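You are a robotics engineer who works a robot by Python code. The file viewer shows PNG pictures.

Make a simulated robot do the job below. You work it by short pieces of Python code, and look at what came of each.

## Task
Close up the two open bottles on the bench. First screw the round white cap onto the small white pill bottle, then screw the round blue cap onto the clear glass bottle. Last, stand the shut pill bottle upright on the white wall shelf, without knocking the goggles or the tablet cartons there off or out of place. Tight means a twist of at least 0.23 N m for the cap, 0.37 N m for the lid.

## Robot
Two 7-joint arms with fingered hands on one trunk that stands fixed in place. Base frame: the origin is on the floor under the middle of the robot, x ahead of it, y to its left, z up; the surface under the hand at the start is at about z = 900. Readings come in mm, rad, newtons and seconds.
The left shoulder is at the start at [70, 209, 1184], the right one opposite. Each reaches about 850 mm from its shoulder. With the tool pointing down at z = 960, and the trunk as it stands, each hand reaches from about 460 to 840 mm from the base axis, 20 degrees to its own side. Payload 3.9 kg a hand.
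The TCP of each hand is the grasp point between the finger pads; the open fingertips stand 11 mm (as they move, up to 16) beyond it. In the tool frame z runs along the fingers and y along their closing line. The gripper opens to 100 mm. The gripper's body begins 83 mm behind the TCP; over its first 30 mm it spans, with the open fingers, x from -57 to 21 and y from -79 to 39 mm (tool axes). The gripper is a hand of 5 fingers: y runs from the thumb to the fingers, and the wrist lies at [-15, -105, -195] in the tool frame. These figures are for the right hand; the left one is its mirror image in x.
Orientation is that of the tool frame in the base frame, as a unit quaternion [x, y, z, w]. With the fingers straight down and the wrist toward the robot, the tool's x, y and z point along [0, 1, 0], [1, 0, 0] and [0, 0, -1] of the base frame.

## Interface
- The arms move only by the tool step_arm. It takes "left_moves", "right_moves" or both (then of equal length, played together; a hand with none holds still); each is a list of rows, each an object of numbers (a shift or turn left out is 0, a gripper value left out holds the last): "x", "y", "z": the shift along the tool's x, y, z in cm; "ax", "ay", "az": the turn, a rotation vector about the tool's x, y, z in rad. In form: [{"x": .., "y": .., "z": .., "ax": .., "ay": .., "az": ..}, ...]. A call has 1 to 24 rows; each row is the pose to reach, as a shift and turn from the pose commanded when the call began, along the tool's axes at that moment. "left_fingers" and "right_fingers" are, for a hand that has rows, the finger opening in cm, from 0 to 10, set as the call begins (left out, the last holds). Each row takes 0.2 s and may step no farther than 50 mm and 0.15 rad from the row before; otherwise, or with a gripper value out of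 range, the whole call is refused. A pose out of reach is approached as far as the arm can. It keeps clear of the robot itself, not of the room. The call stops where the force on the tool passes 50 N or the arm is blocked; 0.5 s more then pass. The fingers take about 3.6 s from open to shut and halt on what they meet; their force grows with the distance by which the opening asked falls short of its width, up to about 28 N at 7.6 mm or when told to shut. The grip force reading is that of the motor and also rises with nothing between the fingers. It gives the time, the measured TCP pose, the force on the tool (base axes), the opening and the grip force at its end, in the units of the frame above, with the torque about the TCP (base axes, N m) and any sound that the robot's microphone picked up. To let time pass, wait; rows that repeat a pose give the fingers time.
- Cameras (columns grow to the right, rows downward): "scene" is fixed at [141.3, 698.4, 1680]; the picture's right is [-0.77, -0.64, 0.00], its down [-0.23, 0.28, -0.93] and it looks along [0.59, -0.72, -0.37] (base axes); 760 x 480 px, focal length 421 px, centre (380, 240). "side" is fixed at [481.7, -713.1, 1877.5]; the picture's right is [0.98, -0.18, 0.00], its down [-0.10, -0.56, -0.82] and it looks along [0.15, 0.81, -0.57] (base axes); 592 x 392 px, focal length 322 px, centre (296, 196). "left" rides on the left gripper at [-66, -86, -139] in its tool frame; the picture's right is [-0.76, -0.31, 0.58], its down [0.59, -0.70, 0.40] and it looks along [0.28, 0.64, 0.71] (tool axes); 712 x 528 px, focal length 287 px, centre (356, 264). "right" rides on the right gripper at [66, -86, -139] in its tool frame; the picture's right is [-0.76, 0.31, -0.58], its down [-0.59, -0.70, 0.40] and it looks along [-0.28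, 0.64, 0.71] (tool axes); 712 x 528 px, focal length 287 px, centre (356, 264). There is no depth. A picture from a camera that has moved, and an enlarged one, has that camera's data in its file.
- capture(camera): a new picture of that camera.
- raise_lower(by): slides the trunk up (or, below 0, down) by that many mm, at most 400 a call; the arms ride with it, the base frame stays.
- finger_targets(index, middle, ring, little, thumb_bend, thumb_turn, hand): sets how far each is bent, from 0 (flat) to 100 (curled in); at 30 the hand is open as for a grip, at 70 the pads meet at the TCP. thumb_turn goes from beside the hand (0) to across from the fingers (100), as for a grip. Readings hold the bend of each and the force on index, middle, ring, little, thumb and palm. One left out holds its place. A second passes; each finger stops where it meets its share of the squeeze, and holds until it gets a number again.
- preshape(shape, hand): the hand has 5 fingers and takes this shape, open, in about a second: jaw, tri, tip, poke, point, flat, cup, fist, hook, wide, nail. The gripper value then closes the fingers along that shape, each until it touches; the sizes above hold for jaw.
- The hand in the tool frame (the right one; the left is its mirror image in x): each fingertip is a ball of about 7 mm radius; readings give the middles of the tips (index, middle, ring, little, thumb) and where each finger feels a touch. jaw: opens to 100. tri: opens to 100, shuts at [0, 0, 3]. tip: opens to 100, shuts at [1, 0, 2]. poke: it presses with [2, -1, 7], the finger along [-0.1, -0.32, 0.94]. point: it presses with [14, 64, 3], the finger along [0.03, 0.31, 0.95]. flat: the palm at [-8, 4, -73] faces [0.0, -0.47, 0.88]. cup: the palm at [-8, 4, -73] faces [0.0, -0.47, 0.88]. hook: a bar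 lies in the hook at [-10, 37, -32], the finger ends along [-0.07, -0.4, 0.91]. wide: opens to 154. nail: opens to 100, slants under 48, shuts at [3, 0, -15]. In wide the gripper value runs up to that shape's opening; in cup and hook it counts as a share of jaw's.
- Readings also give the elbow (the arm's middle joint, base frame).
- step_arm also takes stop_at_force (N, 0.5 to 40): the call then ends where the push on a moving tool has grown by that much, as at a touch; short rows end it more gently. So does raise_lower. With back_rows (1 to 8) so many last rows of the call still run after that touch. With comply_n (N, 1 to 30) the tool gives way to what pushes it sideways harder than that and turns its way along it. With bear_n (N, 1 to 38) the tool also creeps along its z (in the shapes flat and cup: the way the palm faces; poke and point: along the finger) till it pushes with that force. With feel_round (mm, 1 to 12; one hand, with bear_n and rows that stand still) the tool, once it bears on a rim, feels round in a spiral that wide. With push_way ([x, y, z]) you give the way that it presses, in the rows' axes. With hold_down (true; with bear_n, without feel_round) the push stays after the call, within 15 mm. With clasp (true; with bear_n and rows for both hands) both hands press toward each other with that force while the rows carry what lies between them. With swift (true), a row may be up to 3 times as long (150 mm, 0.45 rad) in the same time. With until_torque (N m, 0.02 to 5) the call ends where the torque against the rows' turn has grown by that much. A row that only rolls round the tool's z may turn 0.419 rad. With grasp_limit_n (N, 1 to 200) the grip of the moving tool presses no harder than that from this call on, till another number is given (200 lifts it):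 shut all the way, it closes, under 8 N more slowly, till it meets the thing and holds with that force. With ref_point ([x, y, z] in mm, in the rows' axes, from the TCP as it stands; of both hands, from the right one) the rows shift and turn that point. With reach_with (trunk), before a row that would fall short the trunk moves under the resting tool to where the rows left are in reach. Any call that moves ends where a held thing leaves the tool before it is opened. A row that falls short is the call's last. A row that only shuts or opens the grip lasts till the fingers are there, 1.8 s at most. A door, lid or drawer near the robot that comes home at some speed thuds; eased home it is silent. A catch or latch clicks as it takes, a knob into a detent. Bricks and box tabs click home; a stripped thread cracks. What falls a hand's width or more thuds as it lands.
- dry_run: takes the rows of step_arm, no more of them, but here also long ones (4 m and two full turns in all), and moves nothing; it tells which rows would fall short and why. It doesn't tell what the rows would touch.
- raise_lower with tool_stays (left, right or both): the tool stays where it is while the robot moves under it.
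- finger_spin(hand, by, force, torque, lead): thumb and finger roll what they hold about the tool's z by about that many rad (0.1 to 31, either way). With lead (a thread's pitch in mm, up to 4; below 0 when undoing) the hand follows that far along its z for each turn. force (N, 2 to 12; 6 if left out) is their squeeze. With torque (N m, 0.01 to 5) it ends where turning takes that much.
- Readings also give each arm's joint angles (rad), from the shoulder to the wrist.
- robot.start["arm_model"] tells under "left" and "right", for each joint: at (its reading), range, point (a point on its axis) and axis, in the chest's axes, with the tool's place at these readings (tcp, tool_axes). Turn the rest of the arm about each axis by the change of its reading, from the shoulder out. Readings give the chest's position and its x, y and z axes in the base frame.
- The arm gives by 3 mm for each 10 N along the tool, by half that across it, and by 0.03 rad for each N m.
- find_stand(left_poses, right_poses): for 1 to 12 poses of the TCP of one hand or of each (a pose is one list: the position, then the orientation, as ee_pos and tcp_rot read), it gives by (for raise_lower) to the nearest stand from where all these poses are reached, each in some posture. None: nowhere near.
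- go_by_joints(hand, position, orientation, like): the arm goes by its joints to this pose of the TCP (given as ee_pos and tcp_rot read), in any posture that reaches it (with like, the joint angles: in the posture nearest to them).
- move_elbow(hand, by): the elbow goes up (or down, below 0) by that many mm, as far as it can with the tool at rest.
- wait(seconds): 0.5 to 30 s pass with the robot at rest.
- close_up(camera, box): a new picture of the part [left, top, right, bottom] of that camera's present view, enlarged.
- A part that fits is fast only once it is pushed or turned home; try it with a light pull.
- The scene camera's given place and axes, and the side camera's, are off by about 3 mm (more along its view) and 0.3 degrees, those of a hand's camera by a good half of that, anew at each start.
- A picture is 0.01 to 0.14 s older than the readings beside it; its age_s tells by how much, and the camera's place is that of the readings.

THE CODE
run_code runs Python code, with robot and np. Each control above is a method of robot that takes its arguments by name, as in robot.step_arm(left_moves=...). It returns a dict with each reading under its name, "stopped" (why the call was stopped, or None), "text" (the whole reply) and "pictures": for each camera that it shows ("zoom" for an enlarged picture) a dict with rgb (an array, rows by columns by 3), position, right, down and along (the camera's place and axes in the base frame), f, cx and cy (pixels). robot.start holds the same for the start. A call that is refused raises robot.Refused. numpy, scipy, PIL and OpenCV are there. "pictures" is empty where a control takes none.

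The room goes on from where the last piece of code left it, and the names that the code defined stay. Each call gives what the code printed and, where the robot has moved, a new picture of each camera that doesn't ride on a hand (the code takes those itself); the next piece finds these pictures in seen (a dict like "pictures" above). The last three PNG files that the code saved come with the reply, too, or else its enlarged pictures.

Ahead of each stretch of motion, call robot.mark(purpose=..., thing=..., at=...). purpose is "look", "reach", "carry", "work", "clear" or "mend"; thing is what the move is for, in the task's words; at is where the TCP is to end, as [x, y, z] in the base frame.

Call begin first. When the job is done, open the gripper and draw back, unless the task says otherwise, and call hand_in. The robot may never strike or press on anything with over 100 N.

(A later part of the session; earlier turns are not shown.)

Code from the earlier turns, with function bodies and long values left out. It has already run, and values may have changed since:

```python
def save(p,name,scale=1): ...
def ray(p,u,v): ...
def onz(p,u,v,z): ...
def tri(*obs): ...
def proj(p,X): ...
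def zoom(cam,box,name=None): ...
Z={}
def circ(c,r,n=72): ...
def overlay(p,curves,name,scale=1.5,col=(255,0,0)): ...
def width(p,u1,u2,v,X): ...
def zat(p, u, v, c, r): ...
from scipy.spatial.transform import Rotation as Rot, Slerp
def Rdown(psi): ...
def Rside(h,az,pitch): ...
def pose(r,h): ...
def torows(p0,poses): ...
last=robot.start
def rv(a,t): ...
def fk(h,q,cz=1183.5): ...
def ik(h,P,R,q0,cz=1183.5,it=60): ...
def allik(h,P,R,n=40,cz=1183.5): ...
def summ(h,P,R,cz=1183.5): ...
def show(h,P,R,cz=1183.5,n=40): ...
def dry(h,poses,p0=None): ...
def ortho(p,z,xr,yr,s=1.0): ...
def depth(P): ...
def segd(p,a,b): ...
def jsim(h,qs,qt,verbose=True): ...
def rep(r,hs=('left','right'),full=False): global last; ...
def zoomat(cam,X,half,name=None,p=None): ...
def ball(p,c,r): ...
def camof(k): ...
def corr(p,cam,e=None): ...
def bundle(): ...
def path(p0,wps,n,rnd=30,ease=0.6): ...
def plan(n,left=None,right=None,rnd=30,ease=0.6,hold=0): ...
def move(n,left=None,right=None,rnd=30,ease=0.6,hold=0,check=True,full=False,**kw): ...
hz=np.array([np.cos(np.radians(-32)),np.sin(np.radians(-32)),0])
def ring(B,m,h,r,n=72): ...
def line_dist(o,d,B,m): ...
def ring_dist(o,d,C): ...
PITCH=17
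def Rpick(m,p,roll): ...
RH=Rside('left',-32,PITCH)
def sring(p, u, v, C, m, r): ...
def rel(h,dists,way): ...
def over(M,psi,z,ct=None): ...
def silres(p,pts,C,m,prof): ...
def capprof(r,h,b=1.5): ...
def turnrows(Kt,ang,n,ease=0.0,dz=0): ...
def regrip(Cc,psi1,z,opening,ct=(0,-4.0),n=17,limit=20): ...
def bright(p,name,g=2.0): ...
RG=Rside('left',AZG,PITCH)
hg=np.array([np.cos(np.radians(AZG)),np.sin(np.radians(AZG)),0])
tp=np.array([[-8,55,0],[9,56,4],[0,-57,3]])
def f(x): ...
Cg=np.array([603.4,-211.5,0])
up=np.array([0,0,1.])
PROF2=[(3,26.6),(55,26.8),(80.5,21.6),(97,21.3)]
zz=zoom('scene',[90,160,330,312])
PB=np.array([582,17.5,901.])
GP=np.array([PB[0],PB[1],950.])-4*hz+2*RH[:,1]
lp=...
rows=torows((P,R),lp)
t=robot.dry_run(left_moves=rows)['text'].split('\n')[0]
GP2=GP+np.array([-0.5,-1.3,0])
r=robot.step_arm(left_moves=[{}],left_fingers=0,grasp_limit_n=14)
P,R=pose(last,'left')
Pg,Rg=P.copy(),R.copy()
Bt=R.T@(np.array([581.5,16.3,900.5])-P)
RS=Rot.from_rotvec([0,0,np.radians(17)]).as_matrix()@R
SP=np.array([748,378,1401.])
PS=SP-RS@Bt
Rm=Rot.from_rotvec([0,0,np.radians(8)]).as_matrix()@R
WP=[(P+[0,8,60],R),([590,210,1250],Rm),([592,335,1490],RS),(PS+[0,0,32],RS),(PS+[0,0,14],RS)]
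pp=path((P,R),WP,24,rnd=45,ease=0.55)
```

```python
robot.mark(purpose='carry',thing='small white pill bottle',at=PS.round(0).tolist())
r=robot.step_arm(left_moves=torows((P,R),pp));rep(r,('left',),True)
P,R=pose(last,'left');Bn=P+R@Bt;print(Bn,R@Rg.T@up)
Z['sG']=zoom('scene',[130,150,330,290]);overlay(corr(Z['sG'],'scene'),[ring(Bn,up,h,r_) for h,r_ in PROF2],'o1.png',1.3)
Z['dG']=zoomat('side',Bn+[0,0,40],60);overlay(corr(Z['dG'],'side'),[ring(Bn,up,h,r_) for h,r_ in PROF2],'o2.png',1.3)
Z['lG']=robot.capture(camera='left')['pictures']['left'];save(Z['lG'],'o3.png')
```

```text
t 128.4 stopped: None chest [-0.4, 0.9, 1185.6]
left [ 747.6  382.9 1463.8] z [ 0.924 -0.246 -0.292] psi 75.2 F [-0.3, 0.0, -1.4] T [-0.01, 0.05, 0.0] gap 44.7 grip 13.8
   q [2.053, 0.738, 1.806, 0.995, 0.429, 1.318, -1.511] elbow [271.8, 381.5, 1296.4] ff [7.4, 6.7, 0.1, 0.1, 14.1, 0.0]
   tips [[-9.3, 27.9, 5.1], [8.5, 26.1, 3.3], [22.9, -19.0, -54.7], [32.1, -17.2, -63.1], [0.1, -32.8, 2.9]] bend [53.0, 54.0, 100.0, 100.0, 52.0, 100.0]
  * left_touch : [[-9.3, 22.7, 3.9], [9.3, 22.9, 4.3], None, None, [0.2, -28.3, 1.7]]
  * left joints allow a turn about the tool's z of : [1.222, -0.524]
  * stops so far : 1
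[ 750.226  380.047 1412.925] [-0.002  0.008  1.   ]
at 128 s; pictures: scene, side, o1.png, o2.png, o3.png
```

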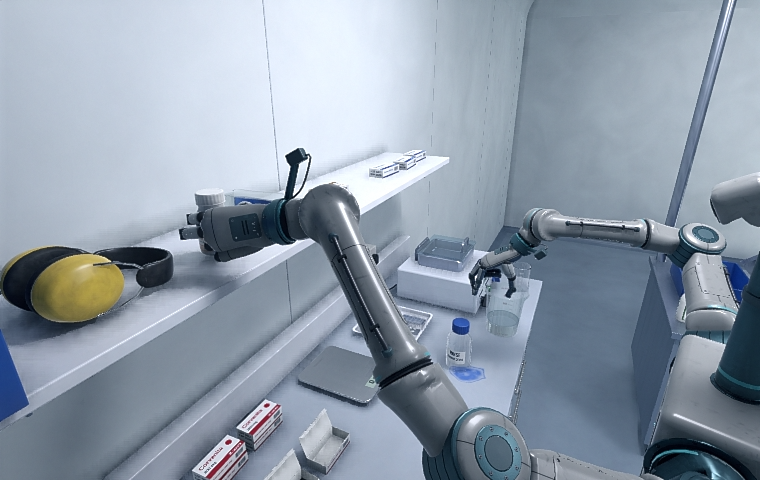

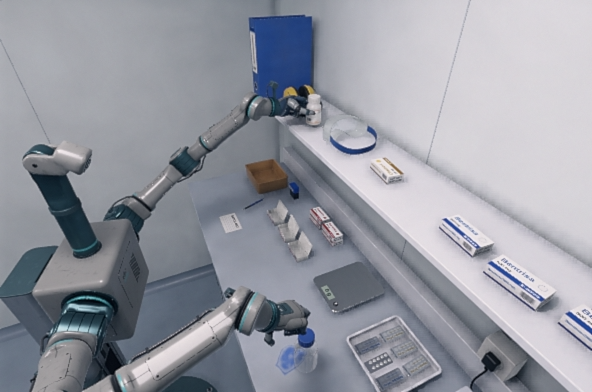

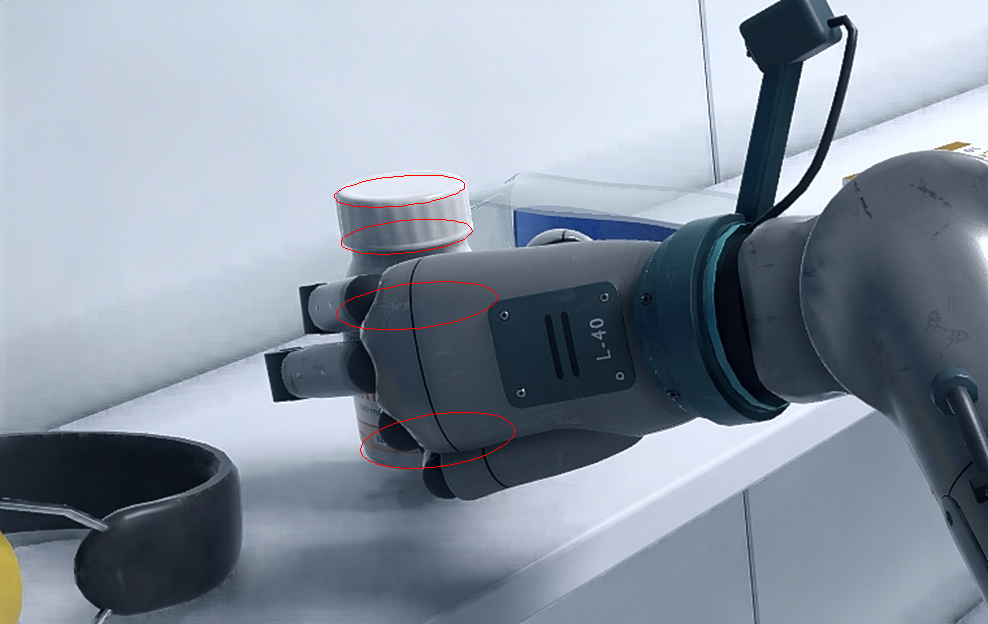

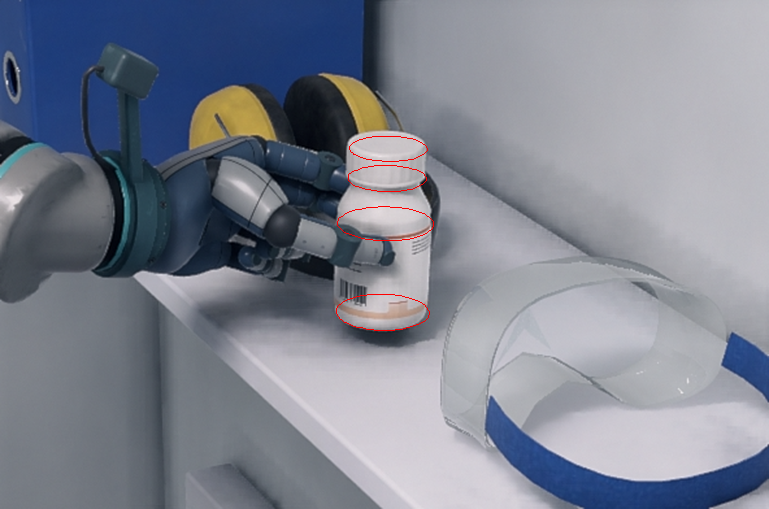

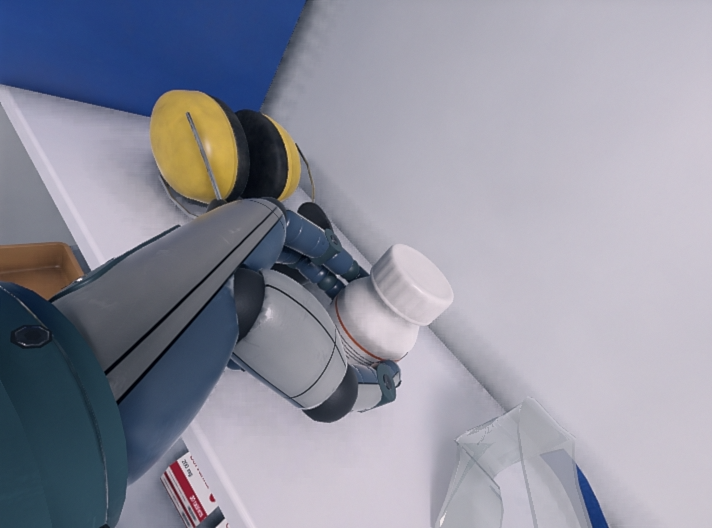

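```python
r=robot.step_arm(left_moves=rel('left',[4,7.5,10,12,13.5,15,16.5,18,19.5,21,22.5],[0,0,-1]),stop_at_force=2.5);rep(r,('left',),True)
P,R=pose(last,'left');Bn=P+R@Bt;print(Bn,R@Rg.T@up)
Z['dH']=zoomat('side',Bn+[0,0,40],49,'o2.png')
Z['sH']=zoom('scene',[150,180,300,280],'o1.png')
```

```text
t 130.4 stopped: stopped in row 7 (left hand): the force on the tool changed by as much as was asked; the commanded pose now lies on the row's line, as far along as the tool got chest [-0.7, 0.4, 1185.6]
left [ 746.2  383.1 1451.5] z [ 0.925 -0.244 -0.292] psi 75.2 F [0.0, -0.1, 0.6] T [0.04, -0.04, -0.02] gap 44.7 grip 13.8
   q [2.032, 0.775, 1.798, 1.052, 0.421, 1.316, -1.477] elbow [267.1, 390.3, 1290.9] ff [7.3, 6.6, 0.0, 0.1, 13.9, 0.0]
   tips [[-9.3, 27.9, 5.1], [8.5, 26.1, 3.3], [22.9, -19.0, -54.7], [32.1, -17.2, -63.1], [-1.0, -33.1, 2.8]] bend [53.0, 54.0, 100.0, 100.0, 52.0, 100.0]
  * left_touch : [[-8.4, 22.8, 4.1], [9.3, 22.7, 3.9], None, None, [0.5, -28.6, 1.7]]
  * left joints allow a turn about the tool's z of : [1.222, -0.524]
  * stops so far : 1
  * stopped in row 7 (left hand) : the force on the tool changed by as much as was asked; the commanded pose now lies on the row's line, as far along as the tool got
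[ 748.84   380.332 1400.621] [-0.002  0.006  1.   ]
at 130 s; pictures: scene, side, o2.png, o1.png
```

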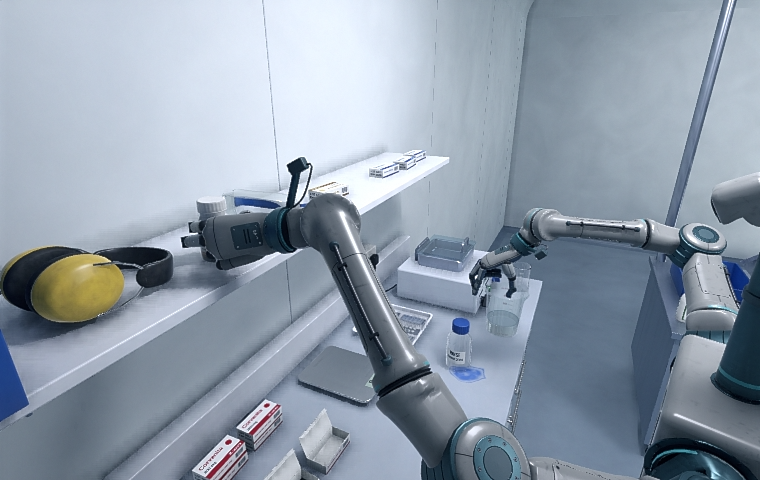

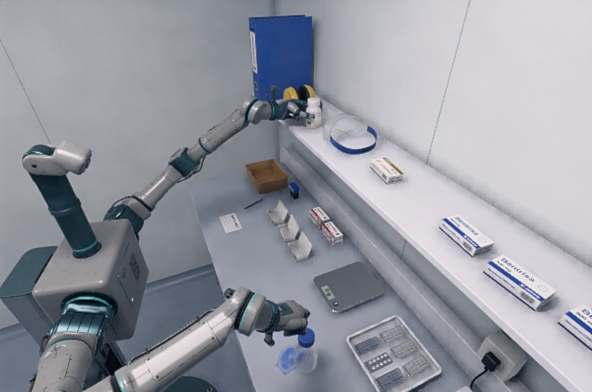

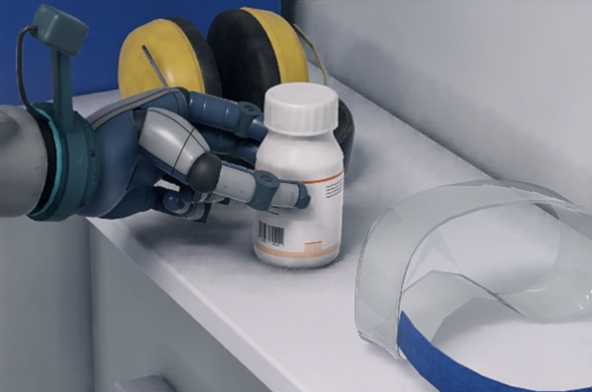

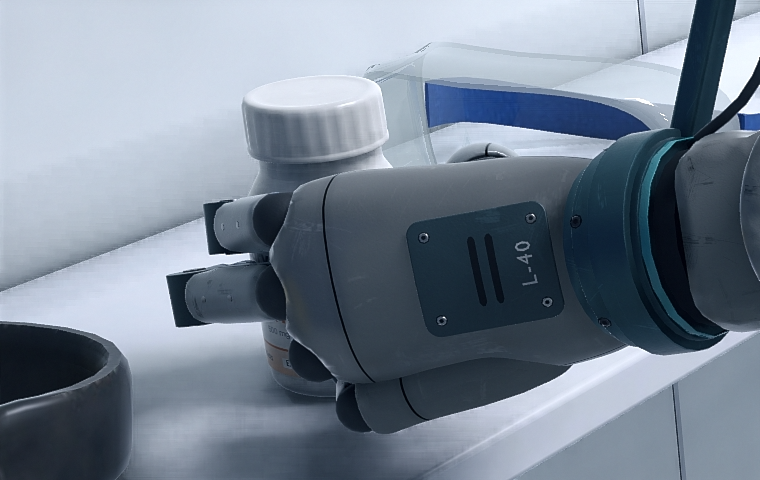

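```python
P,R=pose(last,'left');E=P-170*R[:,2]-[0,0,15]
robot.mark(purpose='clear',thing='small white pill bottle',at=E.round(0).tolist())
rows=[{}]+plan(9,left=[(E,R)],ease=0.8)['left_moves']
t=robot.dry_run(left_moves=rows)['text'].split('\n')[0];print(t);assert 'every row' in t
r=robot.step_arm(left_moves=rows,left_fingers=7.8);rep(r,full=True)
Z['sI']=zoom('scene',[130,120,450,290],'o1.png')
Z['lI']=robot.capture(camera='left')['pictures']['left'];save(Z['lI'],'o2.png')
Z['sJ']=zoom('scene',[280,270,560,480],'o3.png')
```

```text
every row is in reach
t 133.7 stopped: None chest [-0.6, 0.4, 1185.6]
left [ 588.3  423.9 1484.8] z [ 0.924 -0.246 -0.292] psi 75.2 F [0.1, 0.3, -0.1] T [0.01, -0.02, -0.03] gap 77.9 grip 0.1
   q [2.253, 1.18, 1.772, 1.55, 0.476, 1.62, -1.628] elbow [175.4, 465.6, 1277.2] ff [0.0, 0.0, 0.1, 0.0, 0.1, 0.0]
   tips [[-8.6, 45.6, 2.9], [7.6, 45.5, 4.0], [23.9, -16.4, -41.1], [33.3, -16.2, -48.6], [-0.8, -46.8, 2.4]] bend [39.0, 39.0, 93.0, 96.0, 39.0, 99.0]
right [ 543.9 -255.1 1139.7] z [ 0.006  0.006 -1.   ] psi 27.1 F [0.6, 0.5, 0.6] T [-0.01, -0.04, 0.01] gap 72.6 grip 0.1
   q [2.73, 1.108, 0.625, 1.838, -0.838, -1.122, 0.347] elbow [149.2, -458.9, 1306.6] ff [0.0, 0.0, 0.1, 0.0, 0.0, 0.0]
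   tips [[8.6, 42.9, 3.1], [-9.2, 43.5, 3.8], [-23.9, -16.7, -40.5], [-32.6, -16.2, -48.9], [0.1, -44.4, 3.3]] bend [41.0, 41.0, 94.0, 96.0, 41.0, 99.0]
  * left joints allow a turn about the tool's z of : [1.222, -1.396]
  * stops so far : 1
at 134 s; pictures: scene, side, o1.png, o2.png, o3.png
```

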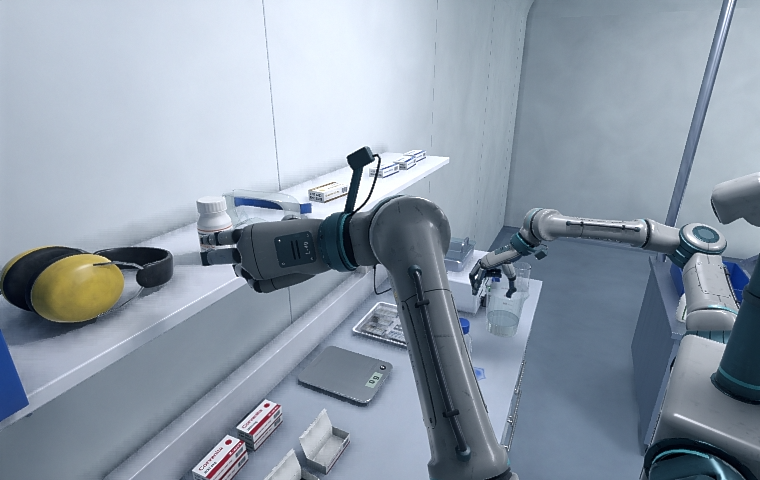

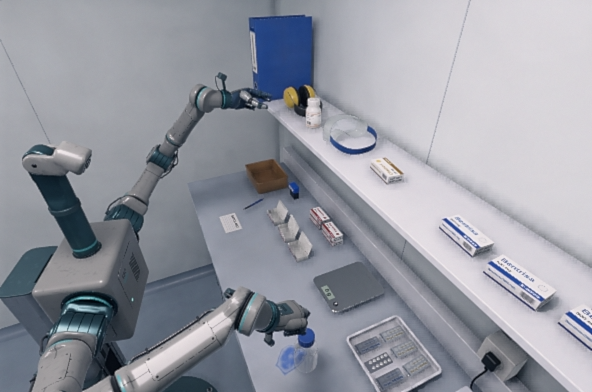

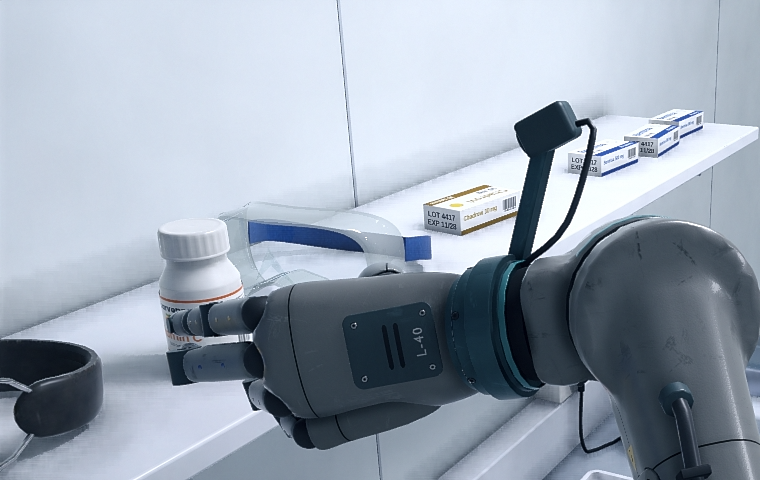

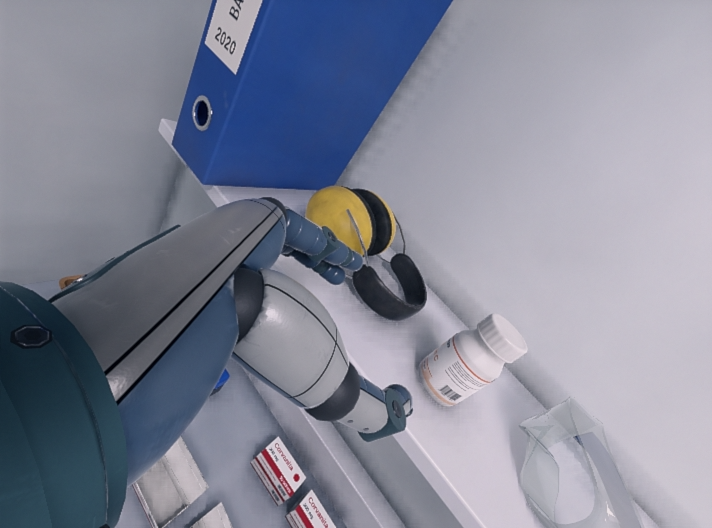

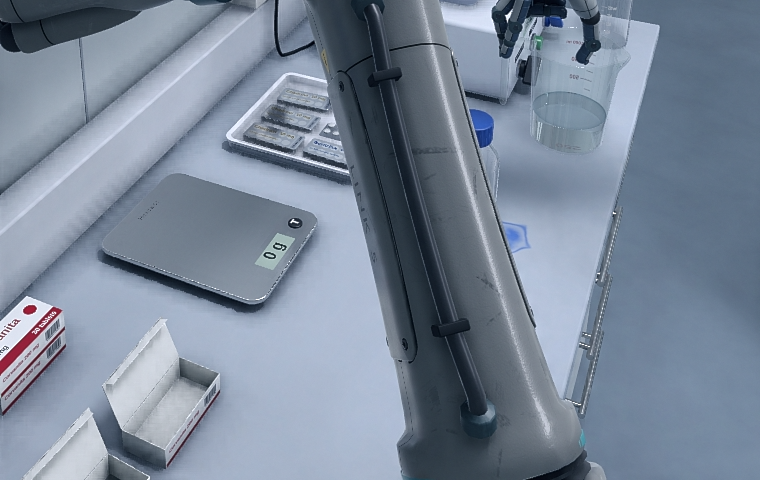

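Request:
hand_in()

```text
Handed in.
```

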